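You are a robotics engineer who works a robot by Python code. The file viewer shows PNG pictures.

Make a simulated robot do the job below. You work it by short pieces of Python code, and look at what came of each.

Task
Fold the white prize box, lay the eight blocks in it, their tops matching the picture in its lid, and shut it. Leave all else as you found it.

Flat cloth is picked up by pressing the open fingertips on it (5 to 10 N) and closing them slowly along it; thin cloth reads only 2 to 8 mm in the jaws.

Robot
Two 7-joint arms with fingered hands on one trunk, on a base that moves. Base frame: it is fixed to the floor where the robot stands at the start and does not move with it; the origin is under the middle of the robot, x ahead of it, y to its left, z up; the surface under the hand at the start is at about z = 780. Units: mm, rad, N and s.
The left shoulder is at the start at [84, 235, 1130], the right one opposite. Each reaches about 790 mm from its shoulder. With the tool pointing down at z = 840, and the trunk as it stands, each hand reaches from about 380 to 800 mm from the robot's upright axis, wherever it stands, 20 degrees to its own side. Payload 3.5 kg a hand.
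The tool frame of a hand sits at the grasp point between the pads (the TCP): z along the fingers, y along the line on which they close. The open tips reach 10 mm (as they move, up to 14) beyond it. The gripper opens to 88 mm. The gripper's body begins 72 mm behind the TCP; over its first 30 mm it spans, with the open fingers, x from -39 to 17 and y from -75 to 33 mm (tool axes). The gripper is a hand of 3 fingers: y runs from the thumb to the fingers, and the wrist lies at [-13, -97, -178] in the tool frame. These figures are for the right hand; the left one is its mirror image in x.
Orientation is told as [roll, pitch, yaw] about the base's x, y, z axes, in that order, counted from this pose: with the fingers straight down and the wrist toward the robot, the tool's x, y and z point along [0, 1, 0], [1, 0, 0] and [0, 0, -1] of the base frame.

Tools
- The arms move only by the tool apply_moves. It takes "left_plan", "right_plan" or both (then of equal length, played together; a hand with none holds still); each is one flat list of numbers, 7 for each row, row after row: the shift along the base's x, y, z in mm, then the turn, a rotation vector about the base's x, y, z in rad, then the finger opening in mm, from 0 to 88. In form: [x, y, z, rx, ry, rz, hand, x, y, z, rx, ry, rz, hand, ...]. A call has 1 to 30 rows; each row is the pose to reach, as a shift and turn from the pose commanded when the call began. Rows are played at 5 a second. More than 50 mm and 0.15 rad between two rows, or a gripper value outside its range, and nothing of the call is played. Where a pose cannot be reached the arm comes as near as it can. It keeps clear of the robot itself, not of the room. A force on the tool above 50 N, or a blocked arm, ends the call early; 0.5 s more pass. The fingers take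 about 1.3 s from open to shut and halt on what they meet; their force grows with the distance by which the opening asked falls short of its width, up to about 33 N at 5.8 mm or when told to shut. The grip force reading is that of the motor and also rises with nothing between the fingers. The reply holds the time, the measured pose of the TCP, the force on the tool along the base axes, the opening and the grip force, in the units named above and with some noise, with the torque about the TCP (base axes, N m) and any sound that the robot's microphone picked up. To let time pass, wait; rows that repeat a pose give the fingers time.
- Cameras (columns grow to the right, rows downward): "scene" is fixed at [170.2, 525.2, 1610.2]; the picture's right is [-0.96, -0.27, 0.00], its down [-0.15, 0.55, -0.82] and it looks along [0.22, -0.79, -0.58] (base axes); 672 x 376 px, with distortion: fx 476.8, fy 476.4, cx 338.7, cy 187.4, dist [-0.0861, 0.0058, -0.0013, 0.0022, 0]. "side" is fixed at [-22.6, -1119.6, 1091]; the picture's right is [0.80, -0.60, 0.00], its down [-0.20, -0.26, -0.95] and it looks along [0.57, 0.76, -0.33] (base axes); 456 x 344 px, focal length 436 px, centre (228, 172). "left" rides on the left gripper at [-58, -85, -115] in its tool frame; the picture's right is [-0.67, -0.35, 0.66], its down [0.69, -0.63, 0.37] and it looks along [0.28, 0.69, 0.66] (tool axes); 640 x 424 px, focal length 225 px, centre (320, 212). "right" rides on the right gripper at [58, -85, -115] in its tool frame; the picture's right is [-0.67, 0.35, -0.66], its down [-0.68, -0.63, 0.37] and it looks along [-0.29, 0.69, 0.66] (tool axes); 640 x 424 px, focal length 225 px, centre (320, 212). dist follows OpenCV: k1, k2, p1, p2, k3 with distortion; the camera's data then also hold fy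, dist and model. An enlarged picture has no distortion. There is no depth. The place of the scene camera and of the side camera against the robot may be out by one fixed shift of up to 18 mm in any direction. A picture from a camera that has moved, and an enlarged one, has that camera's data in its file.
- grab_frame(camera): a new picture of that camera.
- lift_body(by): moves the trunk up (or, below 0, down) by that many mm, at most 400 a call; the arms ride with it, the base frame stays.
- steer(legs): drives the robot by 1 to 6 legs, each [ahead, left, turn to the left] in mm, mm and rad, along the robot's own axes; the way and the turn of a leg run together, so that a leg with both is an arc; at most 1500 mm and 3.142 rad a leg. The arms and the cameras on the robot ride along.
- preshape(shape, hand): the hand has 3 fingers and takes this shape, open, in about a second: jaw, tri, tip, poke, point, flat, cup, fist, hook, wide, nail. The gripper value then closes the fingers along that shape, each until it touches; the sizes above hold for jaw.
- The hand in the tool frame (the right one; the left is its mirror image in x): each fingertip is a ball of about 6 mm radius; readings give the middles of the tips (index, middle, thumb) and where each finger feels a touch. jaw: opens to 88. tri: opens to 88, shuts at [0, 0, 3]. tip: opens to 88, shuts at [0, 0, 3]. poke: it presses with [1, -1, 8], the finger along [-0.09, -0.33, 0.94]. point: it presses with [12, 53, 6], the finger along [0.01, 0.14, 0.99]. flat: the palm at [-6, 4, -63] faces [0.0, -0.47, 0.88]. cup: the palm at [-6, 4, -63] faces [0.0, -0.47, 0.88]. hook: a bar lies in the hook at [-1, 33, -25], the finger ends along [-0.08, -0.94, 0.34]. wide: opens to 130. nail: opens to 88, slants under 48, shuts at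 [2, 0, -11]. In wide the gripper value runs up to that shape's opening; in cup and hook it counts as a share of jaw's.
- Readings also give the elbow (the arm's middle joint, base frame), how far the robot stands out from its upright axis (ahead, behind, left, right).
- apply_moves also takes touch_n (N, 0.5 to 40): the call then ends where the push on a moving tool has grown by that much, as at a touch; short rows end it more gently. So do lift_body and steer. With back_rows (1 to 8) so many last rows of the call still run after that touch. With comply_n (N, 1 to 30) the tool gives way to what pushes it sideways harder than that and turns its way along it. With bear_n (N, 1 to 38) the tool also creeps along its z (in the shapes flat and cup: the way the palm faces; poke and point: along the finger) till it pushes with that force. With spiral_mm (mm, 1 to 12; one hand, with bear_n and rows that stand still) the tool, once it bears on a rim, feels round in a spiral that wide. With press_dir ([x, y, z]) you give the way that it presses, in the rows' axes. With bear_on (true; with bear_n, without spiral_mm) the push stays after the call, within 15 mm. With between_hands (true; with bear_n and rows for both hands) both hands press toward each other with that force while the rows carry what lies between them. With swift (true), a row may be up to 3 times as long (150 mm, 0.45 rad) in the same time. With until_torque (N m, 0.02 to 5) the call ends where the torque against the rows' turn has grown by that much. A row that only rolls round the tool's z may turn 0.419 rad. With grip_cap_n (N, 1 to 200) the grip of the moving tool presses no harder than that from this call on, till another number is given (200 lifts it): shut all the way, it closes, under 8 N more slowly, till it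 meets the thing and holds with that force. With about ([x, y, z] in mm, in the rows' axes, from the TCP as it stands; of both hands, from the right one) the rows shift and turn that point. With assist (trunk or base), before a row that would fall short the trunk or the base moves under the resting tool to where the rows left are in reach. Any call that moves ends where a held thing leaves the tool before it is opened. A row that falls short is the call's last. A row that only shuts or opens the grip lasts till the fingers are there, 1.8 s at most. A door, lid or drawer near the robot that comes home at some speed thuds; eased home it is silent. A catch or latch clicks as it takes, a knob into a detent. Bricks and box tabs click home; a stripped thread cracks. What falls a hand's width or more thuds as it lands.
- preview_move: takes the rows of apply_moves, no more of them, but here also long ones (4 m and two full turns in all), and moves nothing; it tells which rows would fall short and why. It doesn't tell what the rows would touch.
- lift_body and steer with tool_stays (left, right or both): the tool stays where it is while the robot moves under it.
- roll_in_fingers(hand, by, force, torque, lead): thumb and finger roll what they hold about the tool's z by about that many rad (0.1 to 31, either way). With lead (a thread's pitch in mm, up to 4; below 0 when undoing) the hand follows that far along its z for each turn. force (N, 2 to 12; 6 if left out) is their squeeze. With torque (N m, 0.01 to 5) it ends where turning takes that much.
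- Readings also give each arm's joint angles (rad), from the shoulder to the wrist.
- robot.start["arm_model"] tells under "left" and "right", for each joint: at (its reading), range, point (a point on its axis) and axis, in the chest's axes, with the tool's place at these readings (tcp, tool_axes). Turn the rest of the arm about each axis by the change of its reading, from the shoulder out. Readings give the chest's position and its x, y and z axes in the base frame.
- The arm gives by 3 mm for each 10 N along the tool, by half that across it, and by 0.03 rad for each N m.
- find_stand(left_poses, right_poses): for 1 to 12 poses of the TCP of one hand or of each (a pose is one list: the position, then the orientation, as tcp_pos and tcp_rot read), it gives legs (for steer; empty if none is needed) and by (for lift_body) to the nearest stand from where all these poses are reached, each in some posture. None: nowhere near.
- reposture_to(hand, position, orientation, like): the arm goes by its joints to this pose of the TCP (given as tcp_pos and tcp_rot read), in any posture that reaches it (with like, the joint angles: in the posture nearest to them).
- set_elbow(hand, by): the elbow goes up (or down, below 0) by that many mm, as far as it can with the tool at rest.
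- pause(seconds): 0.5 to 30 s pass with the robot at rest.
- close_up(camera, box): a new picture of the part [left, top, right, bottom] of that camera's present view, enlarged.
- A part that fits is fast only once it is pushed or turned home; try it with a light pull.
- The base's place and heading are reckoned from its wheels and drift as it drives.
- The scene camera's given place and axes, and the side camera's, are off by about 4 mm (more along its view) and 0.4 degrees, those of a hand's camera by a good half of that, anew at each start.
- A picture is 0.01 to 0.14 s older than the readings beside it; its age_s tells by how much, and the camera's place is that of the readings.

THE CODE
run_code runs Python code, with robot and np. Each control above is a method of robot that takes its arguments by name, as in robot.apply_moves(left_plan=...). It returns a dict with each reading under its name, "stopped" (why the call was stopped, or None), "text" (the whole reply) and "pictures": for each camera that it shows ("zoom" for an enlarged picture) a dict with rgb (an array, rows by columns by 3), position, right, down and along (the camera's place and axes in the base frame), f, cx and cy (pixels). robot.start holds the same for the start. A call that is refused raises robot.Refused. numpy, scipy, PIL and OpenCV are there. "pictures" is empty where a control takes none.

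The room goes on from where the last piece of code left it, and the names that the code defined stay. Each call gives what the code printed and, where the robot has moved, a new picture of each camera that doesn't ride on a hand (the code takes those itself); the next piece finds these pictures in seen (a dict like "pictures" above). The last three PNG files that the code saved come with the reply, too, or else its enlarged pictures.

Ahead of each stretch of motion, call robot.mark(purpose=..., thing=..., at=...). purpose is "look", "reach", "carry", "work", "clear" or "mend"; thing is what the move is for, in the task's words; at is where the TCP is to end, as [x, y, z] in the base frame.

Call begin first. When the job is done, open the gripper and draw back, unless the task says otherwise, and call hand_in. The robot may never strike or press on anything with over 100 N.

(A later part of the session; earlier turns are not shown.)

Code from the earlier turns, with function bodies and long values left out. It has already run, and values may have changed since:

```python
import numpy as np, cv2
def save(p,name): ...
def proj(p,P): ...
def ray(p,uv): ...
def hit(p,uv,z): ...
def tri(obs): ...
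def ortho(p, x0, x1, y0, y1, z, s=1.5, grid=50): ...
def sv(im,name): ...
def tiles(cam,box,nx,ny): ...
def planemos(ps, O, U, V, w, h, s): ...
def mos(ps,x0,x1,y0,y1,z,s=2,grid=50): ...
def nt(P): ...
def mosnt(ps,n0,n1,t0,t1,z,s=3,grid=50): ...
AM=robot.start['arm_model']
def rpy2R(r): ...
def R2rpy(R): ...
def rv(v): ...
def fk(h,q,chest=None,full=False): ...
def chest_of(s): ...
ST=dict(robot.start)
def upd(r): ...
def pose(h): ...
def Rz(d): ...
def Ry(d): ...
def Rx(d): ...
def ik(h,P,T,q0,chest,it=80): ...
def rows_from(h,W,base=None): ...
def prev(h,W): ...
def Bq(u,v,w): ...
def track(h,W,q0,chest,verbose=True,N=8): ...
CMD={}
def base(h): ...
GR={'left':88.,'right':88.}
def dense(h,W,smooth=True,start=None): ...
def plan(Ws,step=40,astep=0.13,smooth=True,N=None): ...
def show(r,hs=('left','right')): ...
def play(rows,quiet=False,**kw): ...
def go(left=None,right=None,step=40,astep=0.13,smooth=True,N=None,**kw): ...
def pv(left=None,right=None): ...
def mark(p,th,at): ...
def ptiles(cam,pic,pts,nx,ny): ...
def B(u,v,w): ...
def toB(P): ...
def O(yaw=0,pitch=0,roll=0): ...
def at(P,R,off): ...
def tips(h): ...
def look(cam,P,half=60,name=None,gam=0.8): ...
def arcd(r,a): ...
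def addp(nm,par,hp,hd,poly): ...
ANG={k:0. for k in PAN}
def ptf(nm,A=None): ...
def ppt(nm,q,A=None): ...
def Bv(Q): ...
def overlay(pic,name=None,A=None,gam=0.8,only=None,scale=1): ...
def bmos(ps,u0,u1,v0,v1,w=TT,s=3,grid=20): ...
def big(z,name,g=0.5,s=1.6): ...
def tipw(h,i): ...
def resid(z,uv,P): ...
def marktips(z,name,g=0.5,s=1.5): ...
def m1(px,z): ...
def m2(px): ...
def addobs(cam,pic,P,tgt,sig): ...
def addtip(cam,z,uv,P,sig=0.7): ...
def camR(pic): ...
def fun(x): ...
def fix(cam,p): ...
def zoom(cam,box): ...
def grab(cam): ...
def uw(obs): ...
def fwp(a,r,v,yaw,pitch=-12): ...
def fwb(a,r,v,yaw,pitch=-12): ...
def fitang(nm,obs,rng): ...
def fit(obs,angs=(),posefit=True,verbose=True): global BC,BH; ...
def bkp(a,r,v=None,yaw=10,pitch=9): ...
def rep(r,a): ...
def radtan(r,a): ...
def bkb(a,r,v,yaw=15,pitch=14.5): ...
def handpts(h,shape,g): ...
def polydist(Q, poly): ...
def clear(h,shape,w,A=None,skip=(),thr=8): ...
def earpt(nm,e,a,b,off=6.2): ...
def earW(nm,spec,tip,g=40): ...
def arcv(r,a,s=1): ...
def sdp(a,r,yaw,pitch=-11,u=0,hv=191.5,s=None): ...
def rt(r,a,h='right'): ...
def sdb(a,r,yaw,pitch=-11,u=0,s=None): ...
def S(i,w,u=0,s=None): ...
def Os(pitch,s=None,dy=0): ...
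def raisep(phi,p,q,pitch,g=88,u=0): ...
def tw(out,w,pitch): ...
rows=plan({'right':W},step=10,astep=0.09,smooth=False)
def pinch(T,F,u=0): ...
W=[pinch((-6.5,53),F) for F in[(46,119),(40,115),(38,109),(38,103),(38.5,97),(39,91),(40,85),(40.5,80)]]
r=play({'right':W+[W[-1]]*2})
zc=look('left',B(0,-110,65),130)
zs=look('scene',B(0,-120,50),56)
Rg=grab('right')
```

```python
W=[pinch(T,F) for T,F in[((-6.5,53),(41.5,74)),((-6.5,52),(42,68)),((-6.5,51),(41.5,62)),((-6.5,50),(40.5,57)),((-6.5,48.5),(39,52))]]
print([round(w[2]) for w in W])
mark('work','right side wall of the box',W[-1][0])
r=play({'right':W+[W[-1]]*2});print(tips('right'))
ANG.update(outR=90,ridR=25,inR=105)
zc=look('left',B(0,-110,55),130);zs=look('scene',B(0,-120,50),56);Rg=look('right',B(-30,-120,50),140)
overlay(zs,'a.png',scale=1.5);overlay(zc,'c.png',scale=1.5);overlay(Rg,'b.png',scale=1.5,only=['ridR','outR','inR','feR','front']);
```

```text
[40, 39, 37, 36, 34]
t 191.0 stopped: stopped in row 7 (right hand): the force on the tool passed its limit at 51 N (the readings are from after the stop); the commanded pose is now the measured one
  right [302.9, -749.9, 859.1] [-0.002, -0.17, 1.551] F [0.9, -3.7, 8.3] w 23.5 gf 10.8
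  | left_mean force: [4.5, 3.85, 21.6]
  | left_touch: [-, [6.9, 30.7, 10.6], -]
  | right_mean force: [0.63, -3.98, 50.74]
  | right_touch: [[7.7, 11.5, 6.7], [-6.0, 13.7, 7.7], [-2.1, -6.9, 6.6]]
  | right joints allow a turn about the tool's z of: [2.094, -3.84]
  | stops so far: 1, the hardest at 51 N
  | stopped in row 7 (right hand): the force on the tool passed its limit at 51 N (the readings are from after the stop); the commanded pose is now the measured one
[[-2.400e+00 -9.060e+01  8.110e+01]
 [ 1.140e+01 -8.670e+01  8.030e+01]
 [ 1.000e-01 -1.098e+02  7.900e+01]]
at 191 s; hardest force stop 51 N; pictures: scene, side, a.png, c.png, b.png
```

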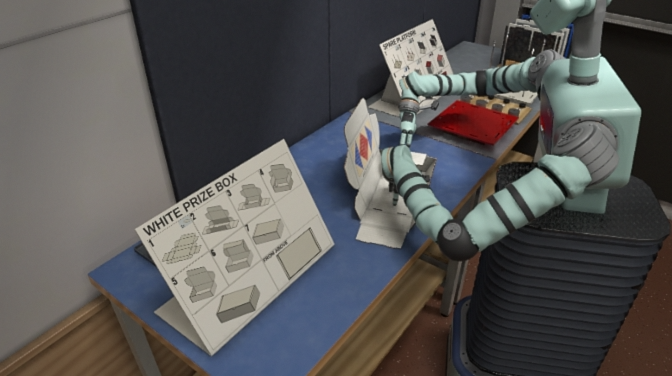

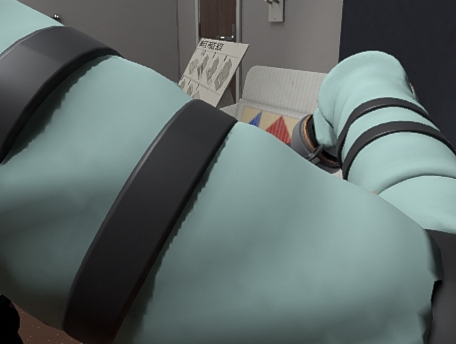

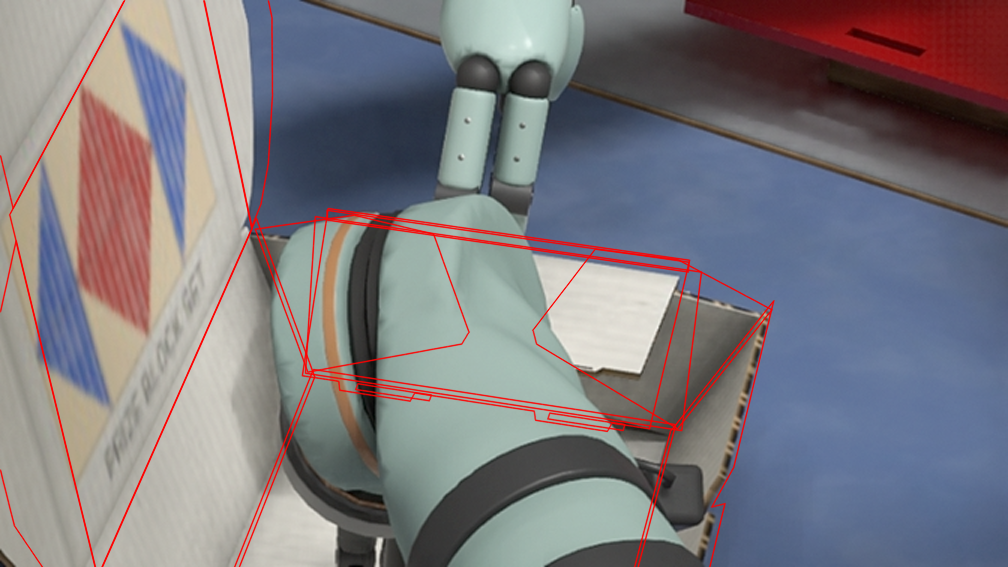

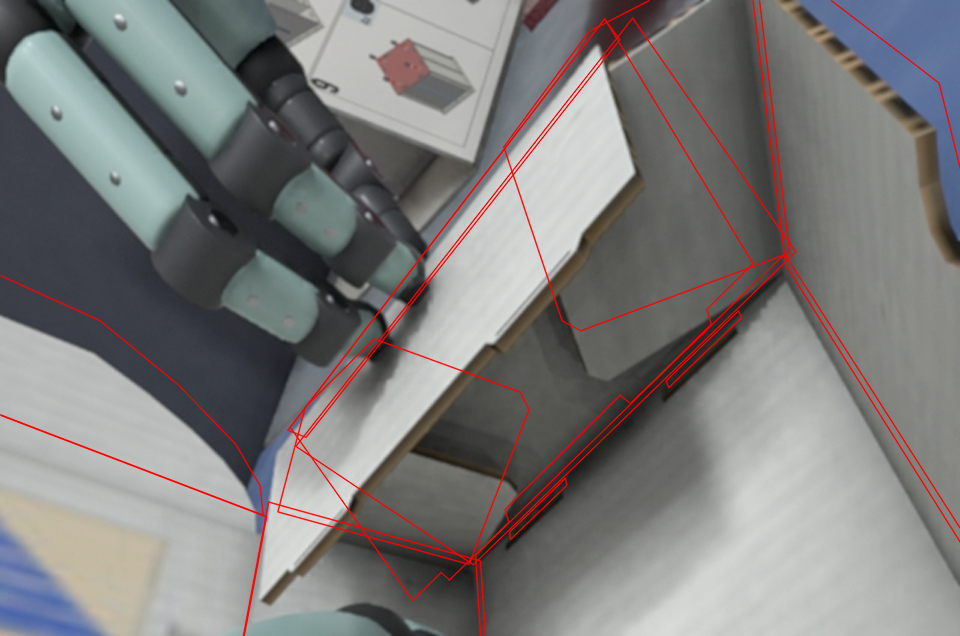

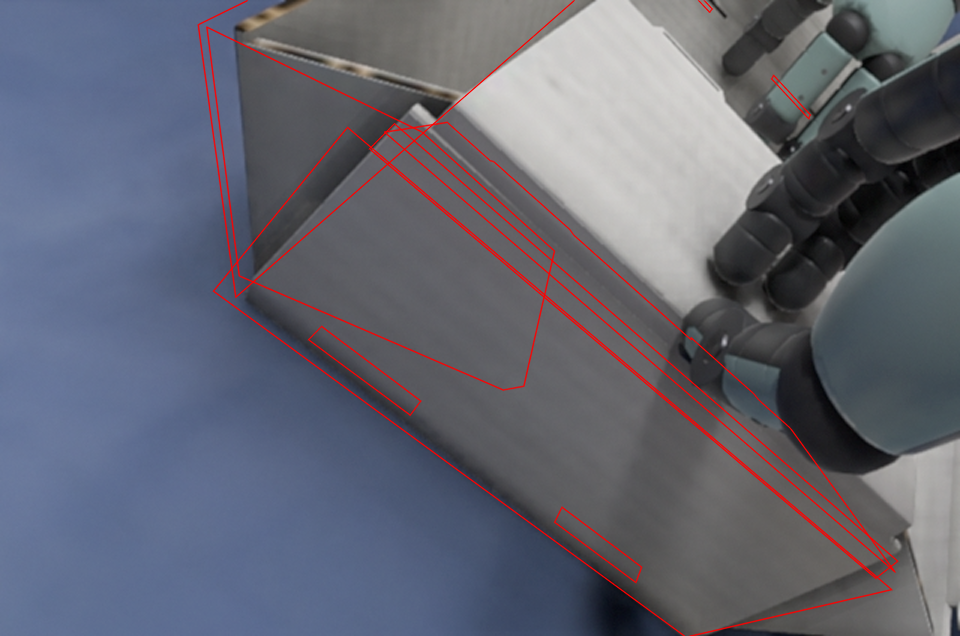

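```python
Lg=grab('left');Dg=grab('side');zs2=look('scene',B(0,60,40),75)
ANG.update(outR=100,ridR=8,inR=72,feR=103,beR=103)
overlay(Lg,'a.png',scale=1.5);overlay(zs2,'c.png',scale=1.5);overlay(grab('right'),'b.png',scale=1.5);
```

```text
at 191 s; pictures: a.png, c.png, b.png
```

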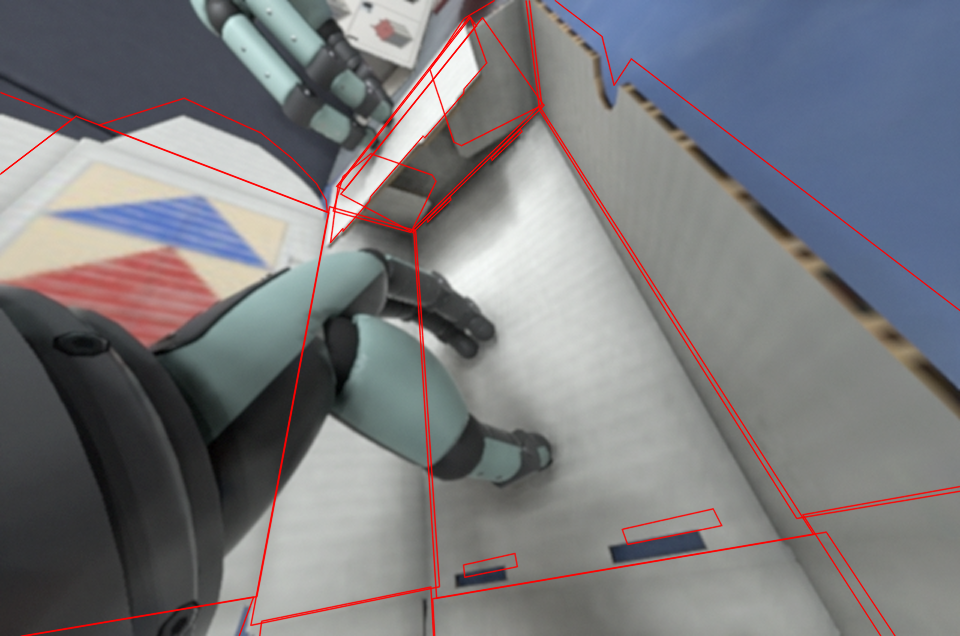

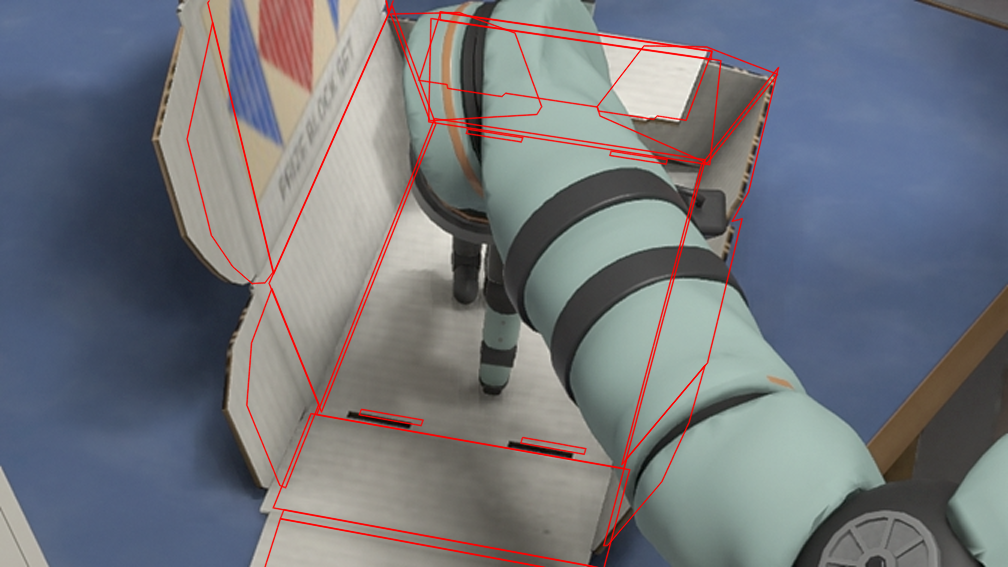

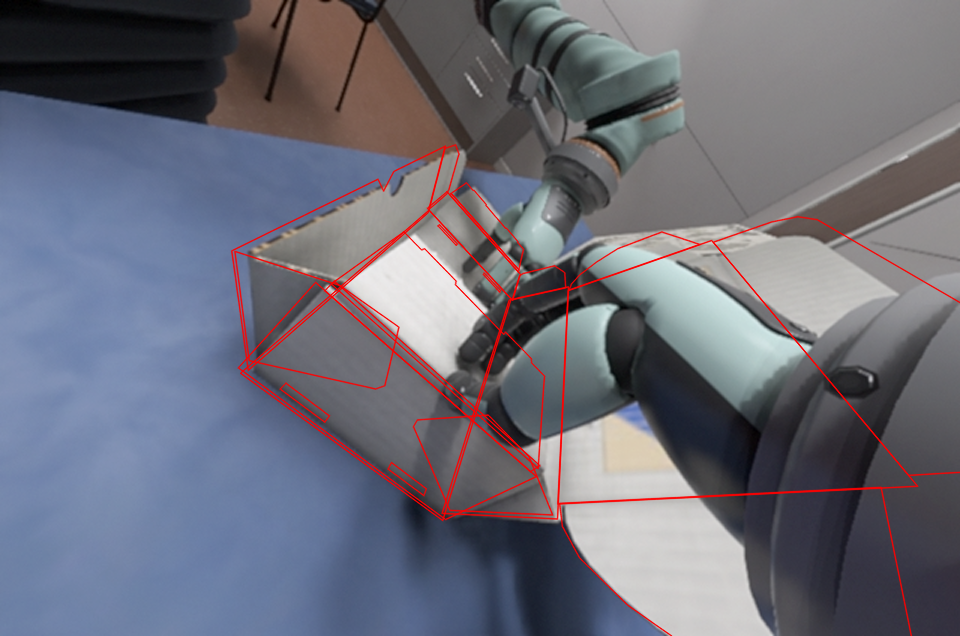

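```python
Lg=grab('left'); Rg=grab('right')
overlay(Lg,'a.png',scale=1.5)
overlay(Rg,'b.png',scale=1.5)
zs=look('scene',B(0,0,30),half=130)
overlay(zs,'c.png',scale=1.5)
```

```text
at 191 s; pictures: a.png, b.png, c.png
```

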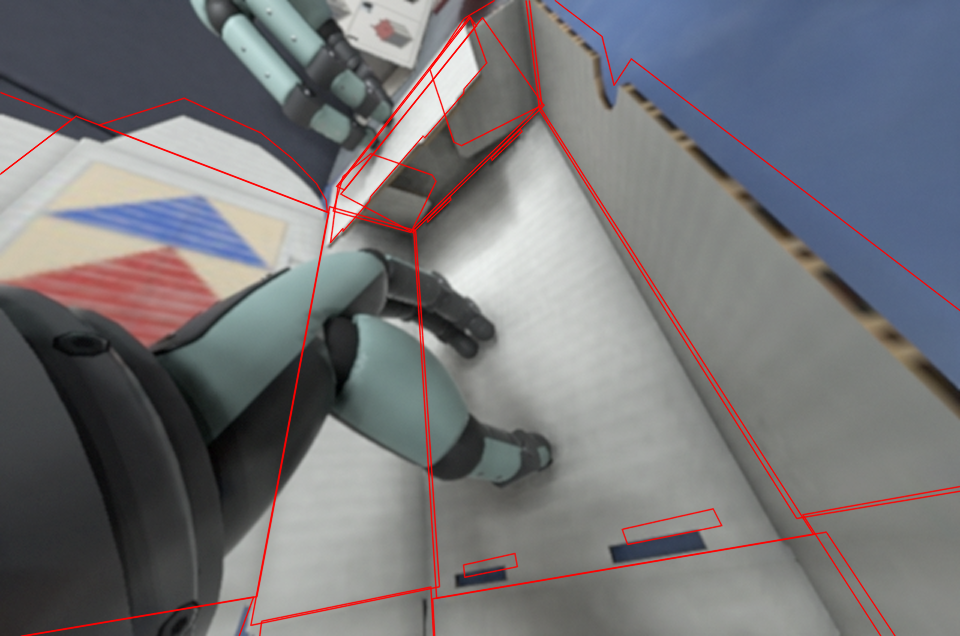

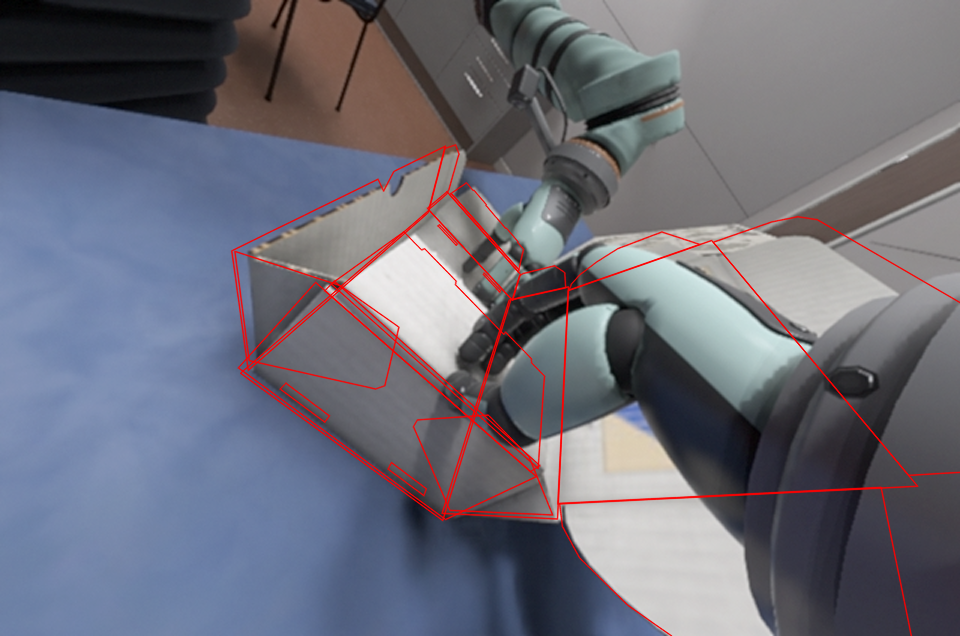

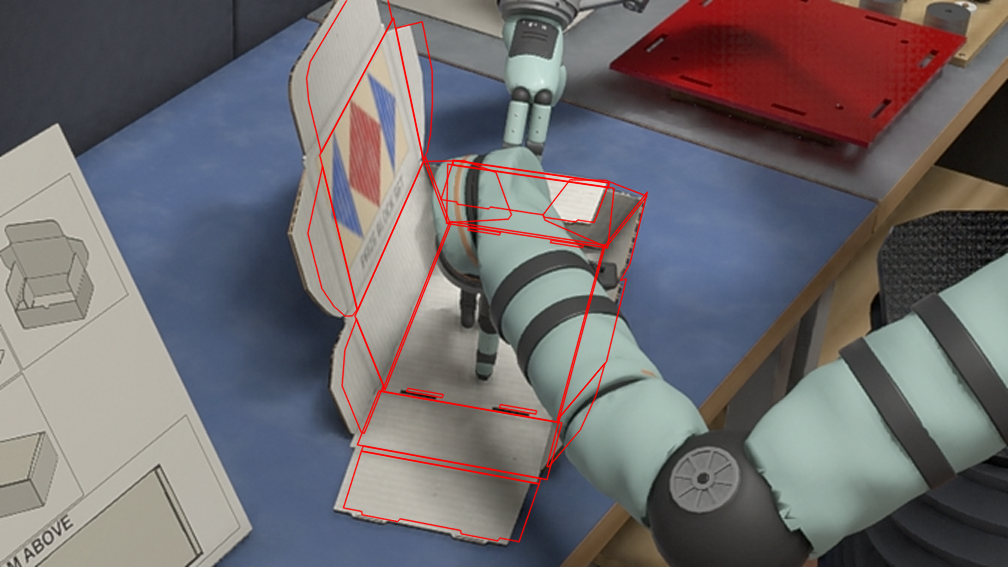

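```python
z1=look('scene',B(0,190,3),half=45); overlay(z1,'a.png',scale=1.5,only=['base','outL','ridL','inL'])
z2=zoom('left',[280,320,520,424]); overlay(z2,'b.png',scale=1.5,only=['base'])
z3=zoom('right',[150,90,400,360]); overlay(z3,'c.png',scale=1.5,only=['base','outR'])
```

```text
at 191 s; pictures: a.png, b.png, c.png
```

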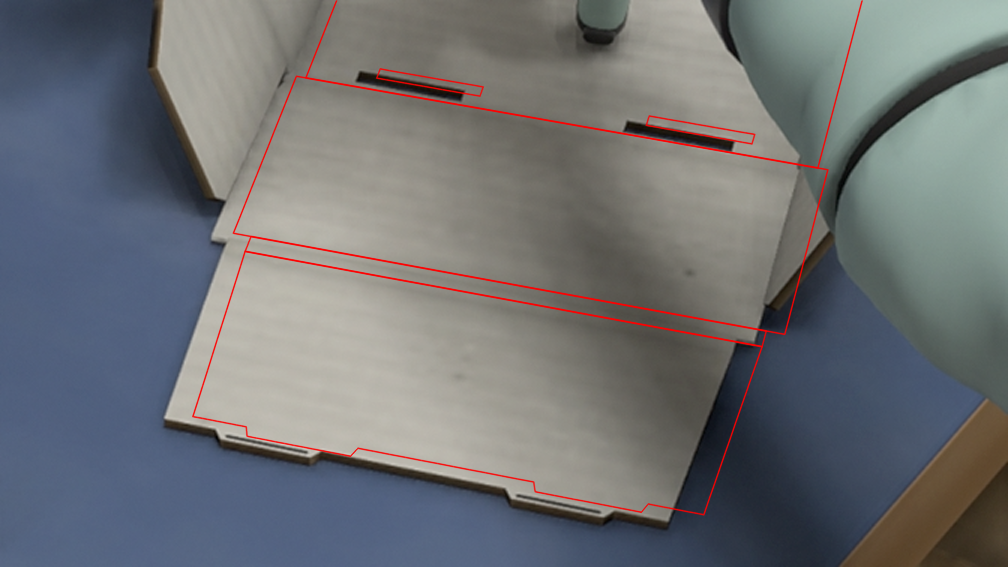

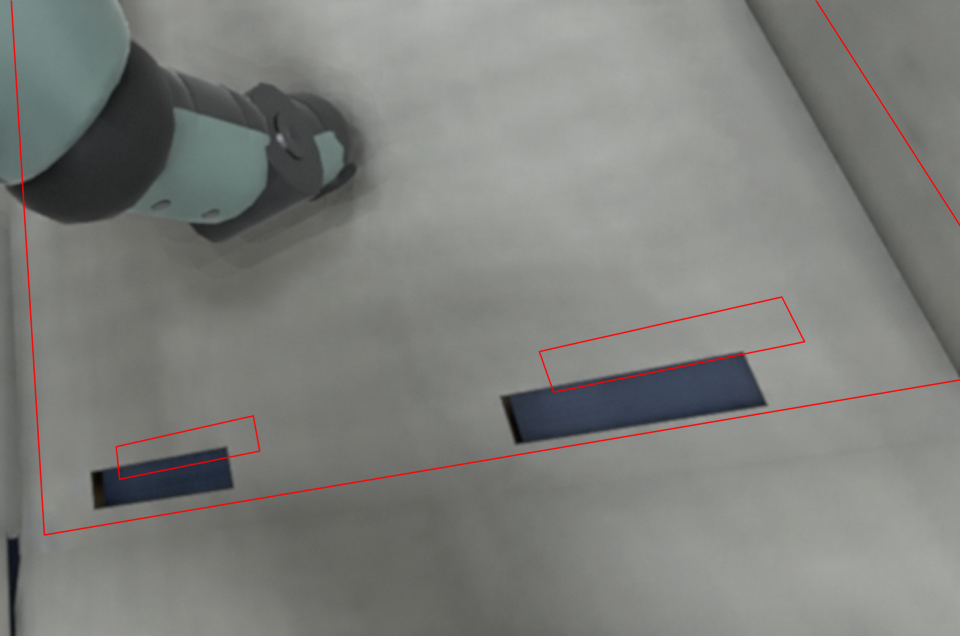

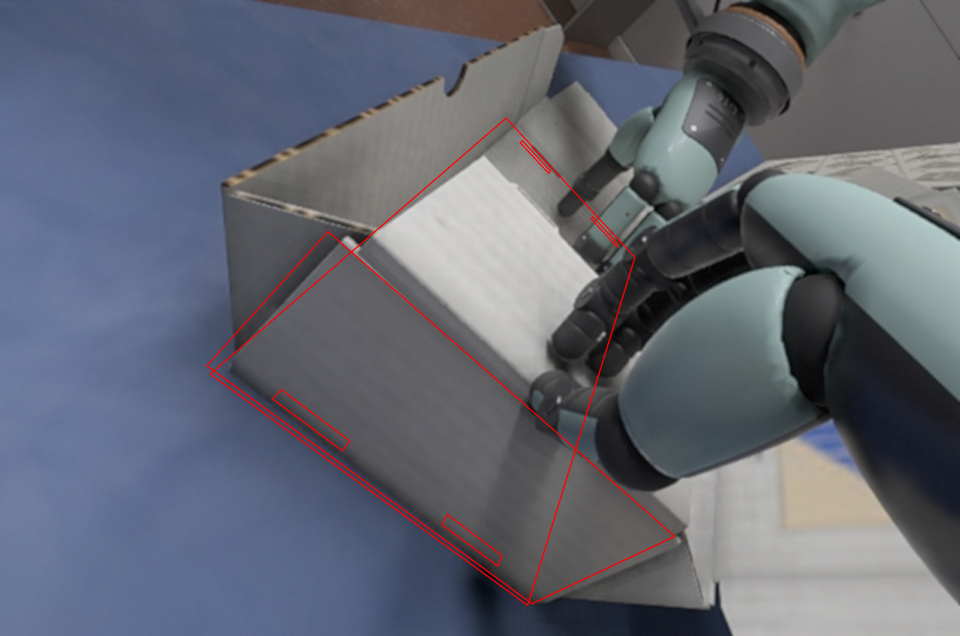

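```python
k=1/1.5
A_=lambda x,y:(x*k,y*k)
obs=[(z1,'base',(35,116),A_(411,86)),(z1,'base',(-35,116),A_(680,136)),
(z1,'inL',(61,257.8),A_(165,419)),(z1,'inL',(-61,257.8),A_(668,521)),(z1,'outL',(68.5,189),A_(212,239)),(z1,'outL',(-68.5,189),A_(755,342)),
(z2,'base',(35,116),A_(162,479)),(z2,'base',(-35,116),A_(633,398)),
(z3,'outR',(-68.5,-189,0),A_(343,243)),(z3,'outR',(68.5,-189,0),A_(680,540)),(z3,'front',(-122,0,1.4),A_(450,95)),
(Lg,'front',(-122,0,2.8),A_(611,108)),(z3,'front',(-132.5,-119.5,1.4),A_(224,184)),
(zs,'tuck',(305,108,2.8),A_(289,72))]
fit(obs[:-1],angs=('front','outR'))
overlay(Lg,'a.png',scale=1.5);overlay(Rg,'b.png',scale=1.5)
zs=look('scene',B(40,0,80),half=130)
overlay(zs,'c.png',scale=1.5)
```

```text
[ 306.6 -643.4  780. ] -1.69 {'front': np.float64(64.6), 'outR': np.float64(99.3)} res [1.  0.6 0.5 1.2 1.2 0.7 0.7 0.4 1.4 0.9 1.6 2.6 0.2]
at 191 s; pictures: a.png, b.png, c.png
```

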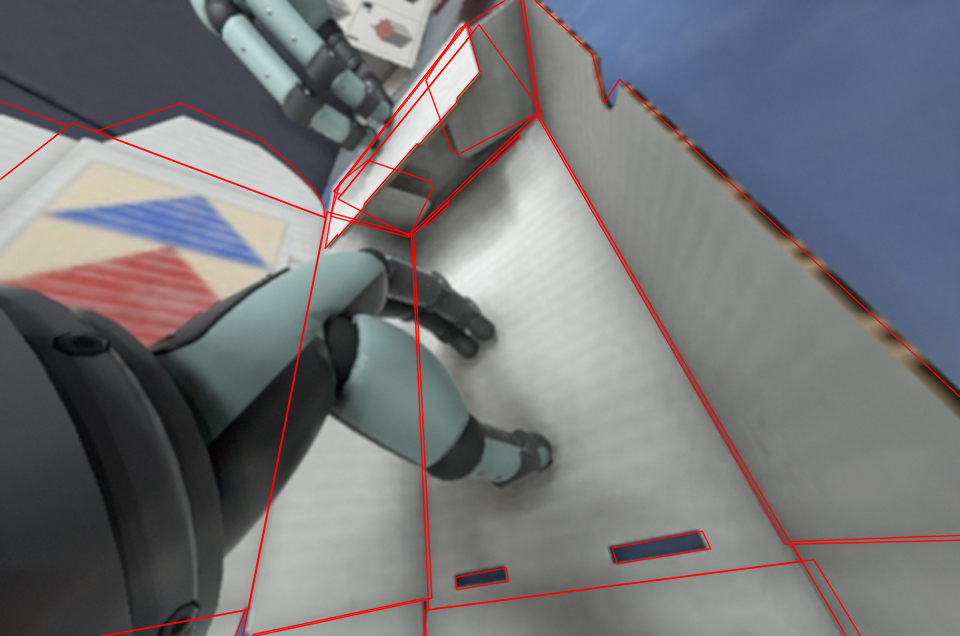

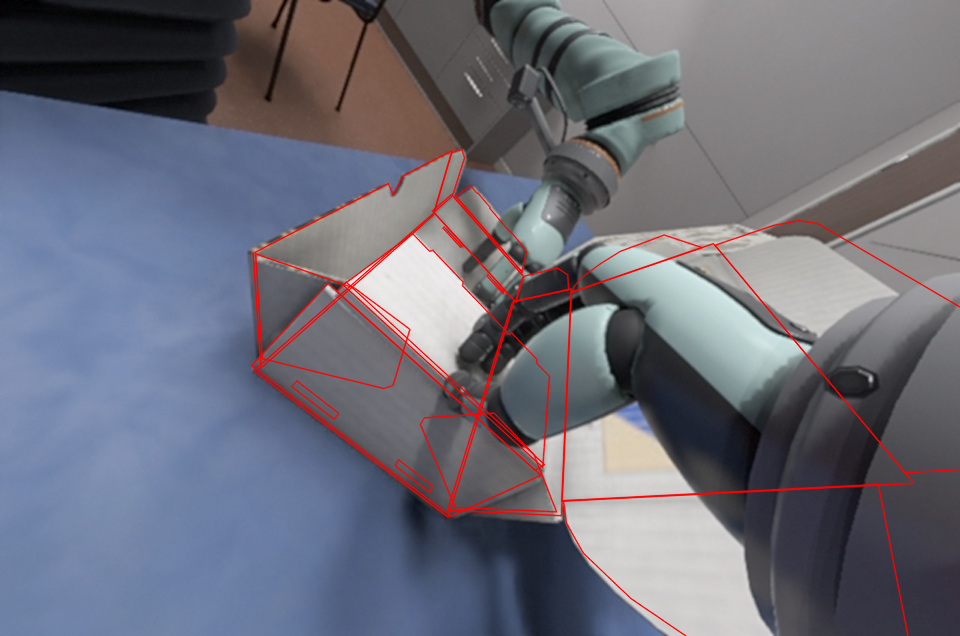

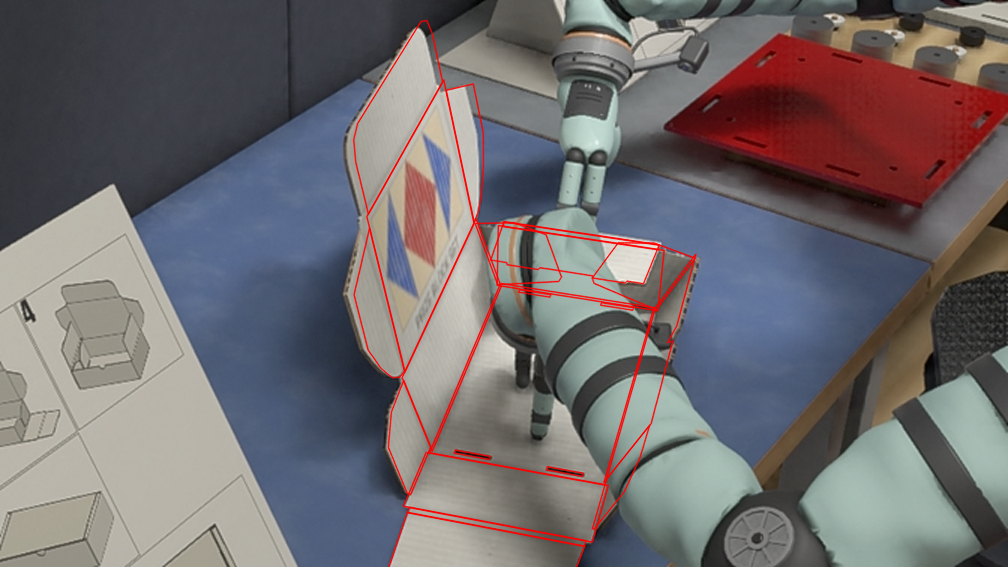

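```python
fit([(zs,'tuck',(305,108,2.8),A_(346,139)),(zs,'wingL',(189,167.6,2.8),A_(363,347)),(zs,'beL',(128.3,156,2.8),A_(389,421)),(Rg,'back',(133.5,-119.5,1.4),A_(562,521))],angs=('back','lid'),posefit=False)
for h in('left','right'):
    print(h,tips(h).round(1),ST[h+'_grip_width'],ST[h+'_ft_force'],ST[h+'_fingertips'],ST[h+'_joint_pos'] if h+'_joint_pos' in ST else '')
print([k for k in ST])
```

```text
[ 306.6 -643.4  780. ] -1.69 {'back': np.float64(67.4), 'lid': np.float64(7.6)} res [16.3  2.5  6.6  1.2]
left [[ 4.1 18.1 11.6]
 [17.7 22.3 10.1]
 [-6.6 80.1 11.7]] 50.1 [-0.3, 2.3, 5.2] [[-5.6, 30.8, 2.6], [8.6, 30.4, 4.2], [0.8, -31.8, 2.1]] 
right [[  -5.7  -94.6   81.1]
 [   8.1  -90.6   80.3]
 [  -3.  -113.8   79. ]] 23.5 [0.9, -3.7, 8.3] [[5.0, 12.2, 0.1], [-8.8, 15.9, 1.5], [2.5, -7.1, -1.1]] 
['stopped', 'text', 'time_s', 'left_tcp_pos', 'left_tcp_rot', 'left_ft_force', 'left_wrist_torque', 'left_grip_width', 'left_grip_force', 'left_shape', 'left_fingertips', 'left_joint angles', 'left_elbow', 'right_tcp_pos', 'right_tcp_rot', 'right_ft_force', 'right_wrist_torque', 'right_grip_width', 'right_grip_force', 'right_shape', 'right_fingertips', 'right_joint angles', 'right_elbow', 'trunk travel left (down, up)', 'robot x, y, heading', 'stands out', 'chest position', 'chest axes', 'pictures', 'arm_model', "right joints allow a turn about the tool's z of", 'right hand out of reach, approached as far as the arm can', "left joints allow a turn about the tool's z of", 'left_mean force', 'left_still pressing with', 'left_touch', 'right_mean force', 'right_touch', 'stopped in row 4 (right hand)', 'stopped in row 7 (right hand)', 'stopped in row 5 (right hand)', 'stopped in row 9 (right hand)', 'stops so far']
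at 191 s; pictures: none, as the robot has not moved
```

```python
ANG['back']=67.0;ANG['lid']=7.6
def jt(h,g):
    y=g/2+6;z=2+3*np.sin(np.pi*min(g/88,1))*0.6
    T=np.array([[5.3,y,z],[-8.8,y,z+1],[0,-y-0.5,z-0.7]])
    if h=='left':T[:,0]*=-1
    return T
def chk(h,shape,W,A=None,skip=(),thr=6,start=None,n=24):
    P,R,g=dense(h,W,True,start);out={}
    for i in np.linspace(0,599,n).astype(int):
        for k_,v in clear(h,shape,(P[i],R[i].as_matrix(),g[i]),A,skip,thr).items():
            if k_ not in out or v<out[k_][0]: out[k_]=(v,int(i))
    return out
g=36;J=jt('left',g)
Fs=[(0,38,52,18,-35,0),(0,38,52,7,-35,0),(40,38,51,6.2,-35,0),(90,43,51,6.2,-38,0),(120,44,51,6.2,-42,0),(140,44,51,6.4,-45,0)]
WF=earW('feL',Fs,J[2],g)
for s_,w in zip(Fs,WF): print(s_[0],toB(w[0]).round(),clear('left','jaw',w,dict(ANG,feL=s_[0]),thr=5))
Bs=[(0,44,47,18,-12,0,-42),(8,43,47,6.2,-10,0,-42),(40,42,47,6.2,-4,0,-35),(70,43,49,6.2,4,0,-27),(110,44,51,6.2,12,0,-20),(141,44,51,7.0,20,0,-18)]
WB=earW('beL',Bs,J[0],g)
for s_,w in zip(Bs,WB): print(s_[0],toB(w[0]).round(),clear('left','jaw',w,dict(ANG,feL=68,beL=s_[0]),thr=5))
```

```text
0 [-80. 156.  30.] {}
0 [-70. 156.  35.] {'feL/th0': -3, 'feL/th1': -3}
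40 [-38. 148.  50.] {'feL/th0': -2, 'feL/th1': -1}
90 [-19. 111.  65.] {'feL/th0': 0}
120 [-23.  83.  65.] {'feL/th0': 0}
140 [-32.  67.  61.] {'feL/th0': 1}
0 [ 79. 177.  34.] {}
8 [ 61. 177.  40.] {'beL/ix0': 0}
40 [ 36. 168.  50.] {'beL/ix0': 1}
70 [ 18. 147.  59.] {'beL/ix0': 1}
110 [ 12. 109.  63.] {'beL/ix0': 1}
141 [23. 82. 59.] {'beL/ix0': 2}
at 191 s; pictures: none, as the robot has not moved
```

```python
g=44;J=jt('left',g)
Fs=[(0,38,52,20,-35,0),(0,38,52,9,-35,0),(40,39,51,7.5,-35,0),(90,43,51,6.2,-38,0),(120,44,51,6.2,-42,0),(138,44,51,6.2,-45,0)]
WF=earW('feL',Fs,J[2],g)
WA=[(B(2,62,32),O(-70),50),(B(-8,135,46),O(-55),50),(B(-45,188,42),O(-40),48),(B(-76,186,34),O(-35),44)]+WF[:1]
print(chk('left','jaw',WA,n=50))
Bs=[(0,44,47,18,-12,0,-42),(8,43,47,6.2,-10,0,-42),(40,42,47,6.2,-4,0,-35),(70,43,49,6.2,4,0,-27),(110,44,51,6.2,12,0,-20),(139,44,51,6.2,20,0,-18)]
WB=earW('beL',Bs,J[0],g)
for s_,w in zip(Bs,WB): print(s_[0],toB(w[0]).round(),clear('left','jaw',w,dict(ANG,feL=68,beL=s_[0]),thr=8))
WT=[(B(-22,78,88),O(-42),44),(B(5,150,92),O(-30,0,-15),44),(B(48,208,60),O(-16,0,-36),44),(B(74,205,42),O(-12,0,-42),44)]+WB[:1]
print(chk('left','jaw',WT,dict(ANG,feL=68),start=WF[-1],n=50))
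print(pv(left=WA+WF[1:]+WT+WB[1:]))
ch=chest_of(ST);_=track('left',WA+WF[1:]+WT+WB[1:],ST['left_joint angles'],ch)
print(AM['left']['range'])
```

```text
{'base/th0': (3, 0), 'base/ix0': (2, 0), 'base/md0': (3, 0), 'table/th0': (6, 0), 'table/ix0': (5, 0), 'table/md0': (5, 0)}
0 [ 75. 178.  34.] {}
8 [ 57. 177.  40.] {'beL/ix0': 0, 'beL/ix1': 7, 'beL/md0': 7}
40 [ 32. 168.  50.] {'beL/ix0': 1}
70 [ 14. 147.  59.] {'feL/th0': 7, 'beL/ix0': 1}
110 [  8. 108.  63.] {'beL/ix0': 1, 'beL/ix1': 7}
139 [19. 81. 59.] {'beL/ix0': 1, 'beL/ix1': 5}
{}
['every row is in reach']
[ 310. -581.  812.] [ 0.96  0.59 -0.83  1.72  1.51 -1.34  0.12] err0.000 elbow [ 122. -257.  951.]
[ 303. -508.  826.] [ 0.84  0.79 -0.74  1.93  1.42 -1.33  0.38] err0.001 elbow [  84. -197.  960.]
[ 267. -454.  822.] [ 0.65  0.94 -0.66  2.16  1.25 -1.34  0.68] err0.001 elbow [  31. -154.  961.]
[ 236. -455.  814.] [ 0.56  0.95 -0.67  2.27  1.12 -1.4   0.86] err0.000 elbow [   9. -150.  950.]
[ 233. -487.  810.] [ 0.6   0.85 -0.73  2.27  1.07 -1.49  0.94] err0.000 elbow [  25. -173.  933.]
[ 243. -487.  814.] [ 0.63  0.84 -0.72  2.24  1.09 -1.49  0.93] err0.000 elbow [  32. -175.  936.]
[ 275. -495.  831.] [ 0.74  0.81 -0.72  2.15  1.17 -1.51  0.92] err0.000 elbow [  60. -188.  945.]
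[ 294. -534.  845.] [ 0.86  0.7  -0.76  2.06  1.21 -1.55  0.91] err0.000 elbow [  94. -220.  948.]
[ 289. -562.  845.] [ 0.89  0.64 -0.8   2.03  1.21 -1.56  0.89] err0.000 elbow [ 105. -238.  945.]
[ 280. -577.  841.] [ 0.9   0.61 -0.82  2.03  1.21 -1.55  0.86] err0.000 elbow [ 107. -246.  942.]
[ 287. -565.  868.] [ 0.94  0.65 -0.78  2.06  1.28 -1.62  0.95] err0.000 elbow [ 115. -239.  958.]
[ 316. -494.  872.] [ 0.81  0.81 -0.58  1.96  1.47 -1.43  0.87] err0.000 elbow [  78. -190.  961.]
[ 361. -437.  840.] [ 0.65  0.78 -0.39  1.67  1.66 -1.19  0.65] err0.000 elbow [  43. -184.  935.]
[ 387. -441.  822.] [ 0.66  0.7  -0.37  1.51  1.68 -1.12  0.57] err0.000 elbow [  51. -204.  921.]
[ 387. -468.  814.] [ 0.67  0.65 -0.41  1.51  1.6  -1.09  0.61] err0.000 elbow [  56. -218.  914.]
[ 369. -468.  820.] [ 0.62  0.68 -0.41  1.64  1.53 -1.07  0.72] err0.000 elbow [  39. -207.  911.]
[ 344. -477.  830.] [ 0.57  0.71 -0.44  1.88  1.23 -1.16  1.08] err0.000 elbow [  25. -198.  909.]
[ 325. -497.  839.] [ 0.59  0.65 -0.51  2.05  0.99 -1.46  1.48] err0.000 elbow [  33. -216.  900.]
[ 318. -535.  843.] [ 0.68  0.48 -0.62  2.07  0.88 -1.84  1.81] err0.000 elbow [  60. -266.  888.]
[ 328. -563.  839.] [ 0.73  0.33 -0.67  1.98  0.79 -2.02  1.98] err0.000 elbow [  73. -312.  880.]
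[[-1.15192, 2.96706], [-0.40143, 2.56563], [-2.56563, 2.56563], [0.03491, 2.51327], [-2.86234, 2.86234], [-2.86234, 2.86234], [-3.00197, 3.00197]]
at 191 s; pictures: scene, side
```

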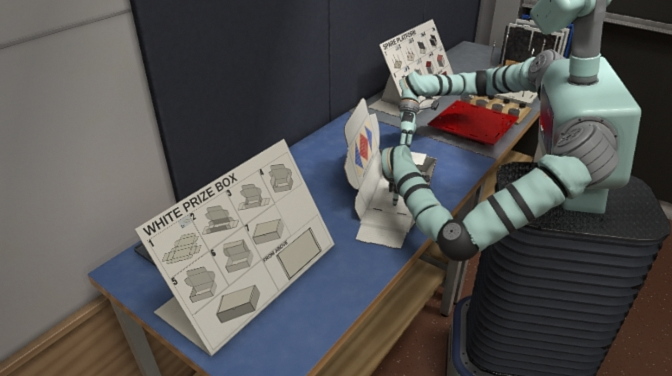

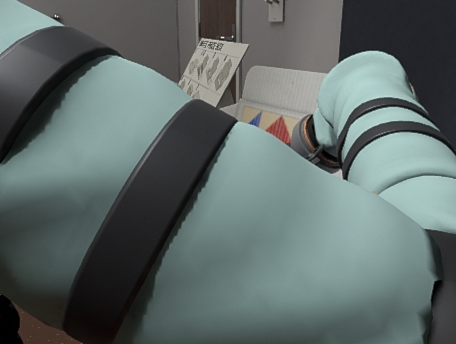

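```python
mark('work','white prize box: hold it down',ST['right_tcp_pos'])
r=upd(robot.apply_moves(right_plan=[0,0,0,0,0,0,26]*4,bear_n=24,bear_on=True));CMD.pop('right',None);GR['right']=26;show(r,('right',));print(tips('right').round(1))
CMD.pop('left',None)
mark('reach','front left ear of the box',WA[-1][0])
r=go(left=WA,step=40);print(tips('left').round(1))
Lg=grab('left');overlay(Lg,'a.png',scale=1.5)
```

```text
t 192.7 stopped: None
  right [302.9, -746.0, 857.4] [-0.004, -0.166, 1.553] F [0.8, -1.6, 19.4] w 37.0 gf 0.0
  | left_mean force: [-1.15, 0.47, 3.9]
  | left_touch: [[-7.7, 34.1, 10.7], [7.0, 31.8, 10.3], [-4.1, -35.4, 9.7]]
  | right_mean force: [1.28, -5.55, 22.77]
  | right_touch: [-, [-6.7, 12.9, 6.3], -]
  | right joints allow a turn about the tool's z of: [2.094, -3.84]
  | stops so far: 1, the hardest at 51 N
[[  -7.   -70.7   77.6]
 [   7.9  -86.7   78.6]
 [  -0.2 -122.1   72.1]]
t 195.5 stopped: None
  left [234.3, -487.6, 805.9] [0.0, 0.006, -0.639] F [0.0, -0.3, 0.2] w 43.4 gf 0.0
  | right_touch: [[8.1, 16.7, 9.4], [-8.2, 23.1, 11.2], -]
  | left joints allow a turn about the tool's z of: [4.887, -1.571]
  | stops so far: 1, the hardest at 51 N
[[ -56.5  133.    22.1]
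 [ -48.7  144.9   23.9]
 [-101.1  170.    23.4]]
at 196 s; pictures: scene, side, a.png
```

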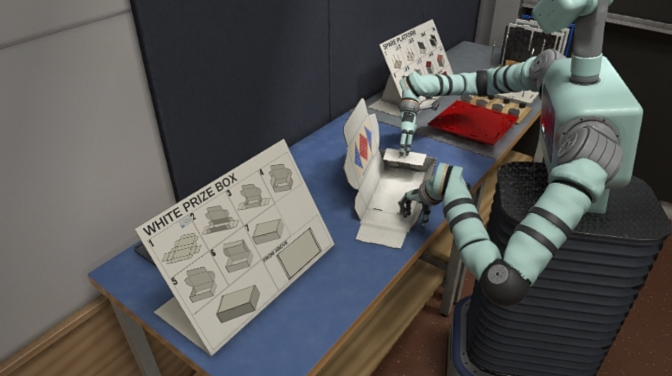

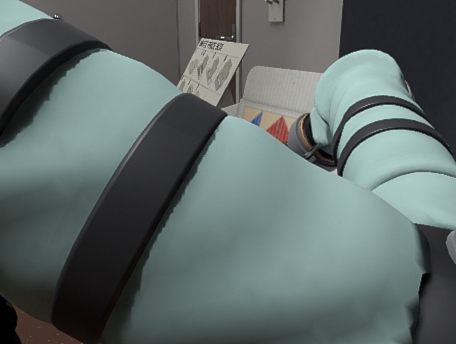

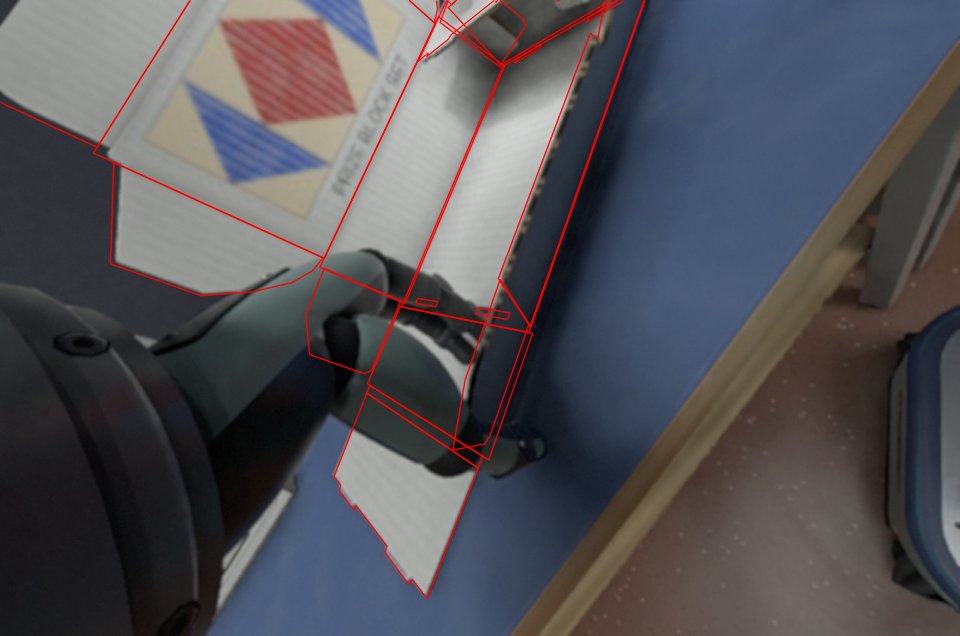

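```python
mark('work','front left ear of the box: fold it in',WF[-1][0])
r=go(left=WF[1:],step=14,astep=0.08);print(tips('left').round(1))
Lg=grab('left');overlay(Lg,'a.png',dict(ANG,feL=138),scale=1.5)
zs=look('scene',B(0,60,30),half=90);overlay(zs,'b.png',dict(ANG,feL=138),scale=1.5)
print(tips('right').round(1),ST['right_ft_force'])
```

```text
t 199.0 stopped: None
  left [281.8, -577.4, 837.8] [-0.002, 0.006, -0.818] F [0.4, 0.8, 0.1] w 43.7 gf 0.1
  | left_touch: [-, -, [-6.2, -28.3, 4.5]]
  | right_touch: [-, [-7.2, 17.5, 9.7], -]
  | left joints allow a turn about the tool's z of: [4.712, -1.222]
  | stops so far: 1, the hardest at 51 N
[[-10.4  41.3  54. ]
 [ -0.6  51.6  55.8]
 [-45.5  85.4  55.6]]
[[  -8.   -80.5   79.6]
 [   5.9  -79.6   80. ]
 [  -1.7 -119.1   73.4]] [-1.3, 6.0, 24.9]
at 199 s; pictures: scene, side, a.png, b.png
```

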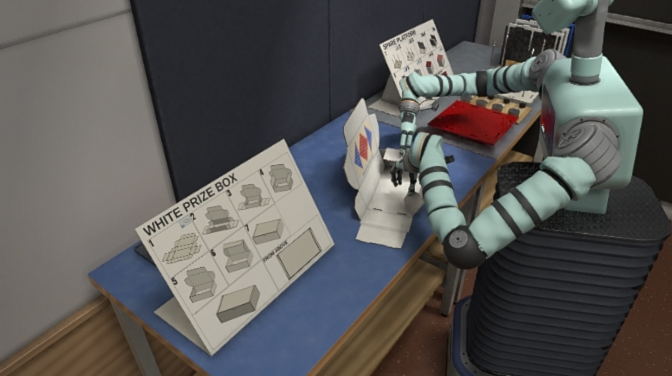

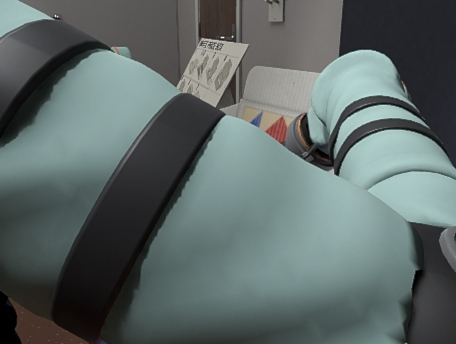

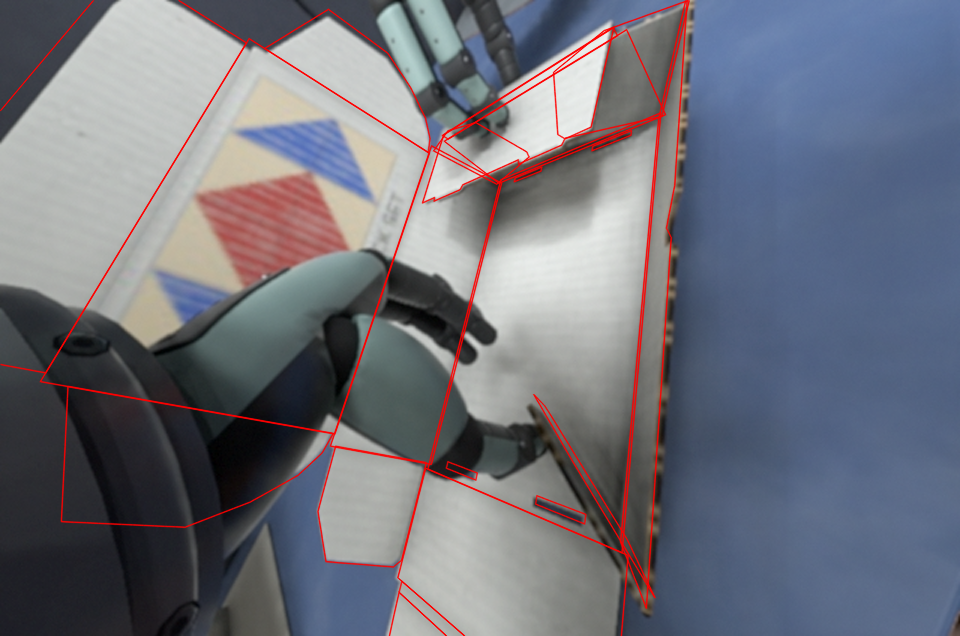

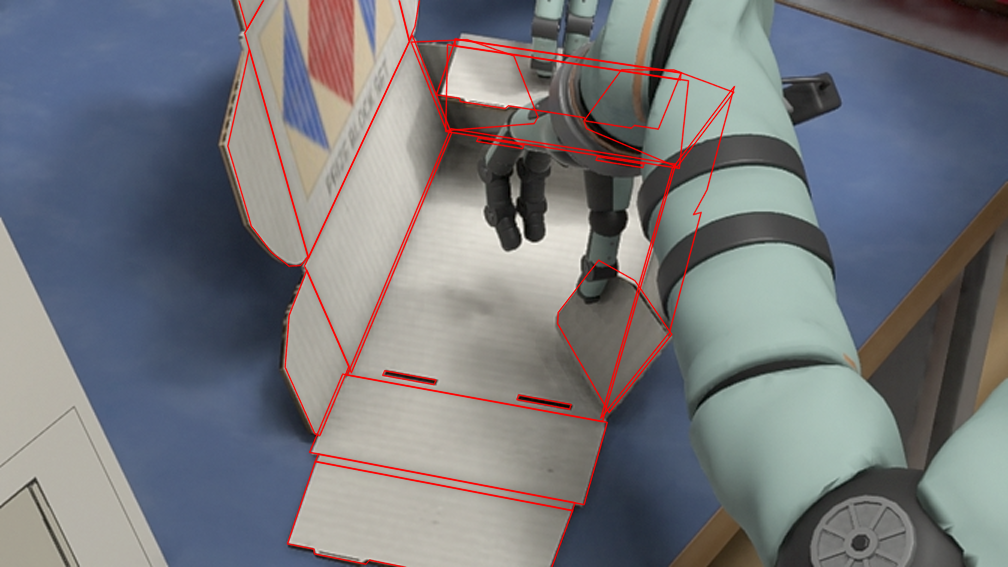

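```python
ANG['feL']=68
WT=[(B(-20,76,92),O(-42),44),(B(5,150,98),O(-30,0,-15),44),(B(48,208,64),O(-16,0,-36),44),(B(74,205,44),O(-12,0,-42),44),(WB[0][0]+[0,0,2],WB[0][1],44)]
print(chk('left','jaw',WT,start=WF[-1],n=50))
mark('reach','back left ear of the box',WT[-1][0])
r=go(left=WT,step=40);print(tips('left').round(1))
zs=look('scene',B(0,100,30),half=90);overlay(zs,'b.png',scale=1.5)
Lg=grab('left');overlay(Lg,'a.png',scale=1.5)
```

```text
{}
t 201.2 stopped: None
  left [388.9, -467.4, 813.3] [-0.74, 0.0, -0.242] F [-0.7, -0.6, 0.1] w 44.1 gf 0.0
  | right_touch: [[8.6, 20.9, 10.3], [-6.9, 17.4, 10.3], [-0.1, -13.4, 5.0]]
  | left joints allow a turn about the tool's z of: [1.396, -2.269]
  | stops so far: 1, the hardest at 51 N
[[103.6 166.2  34.1]
 [105.7 177.7  25.9]
 [ 48.1 182.2  30.7]]
at 201 s; pictures: scene, side, b.png, a.png
```

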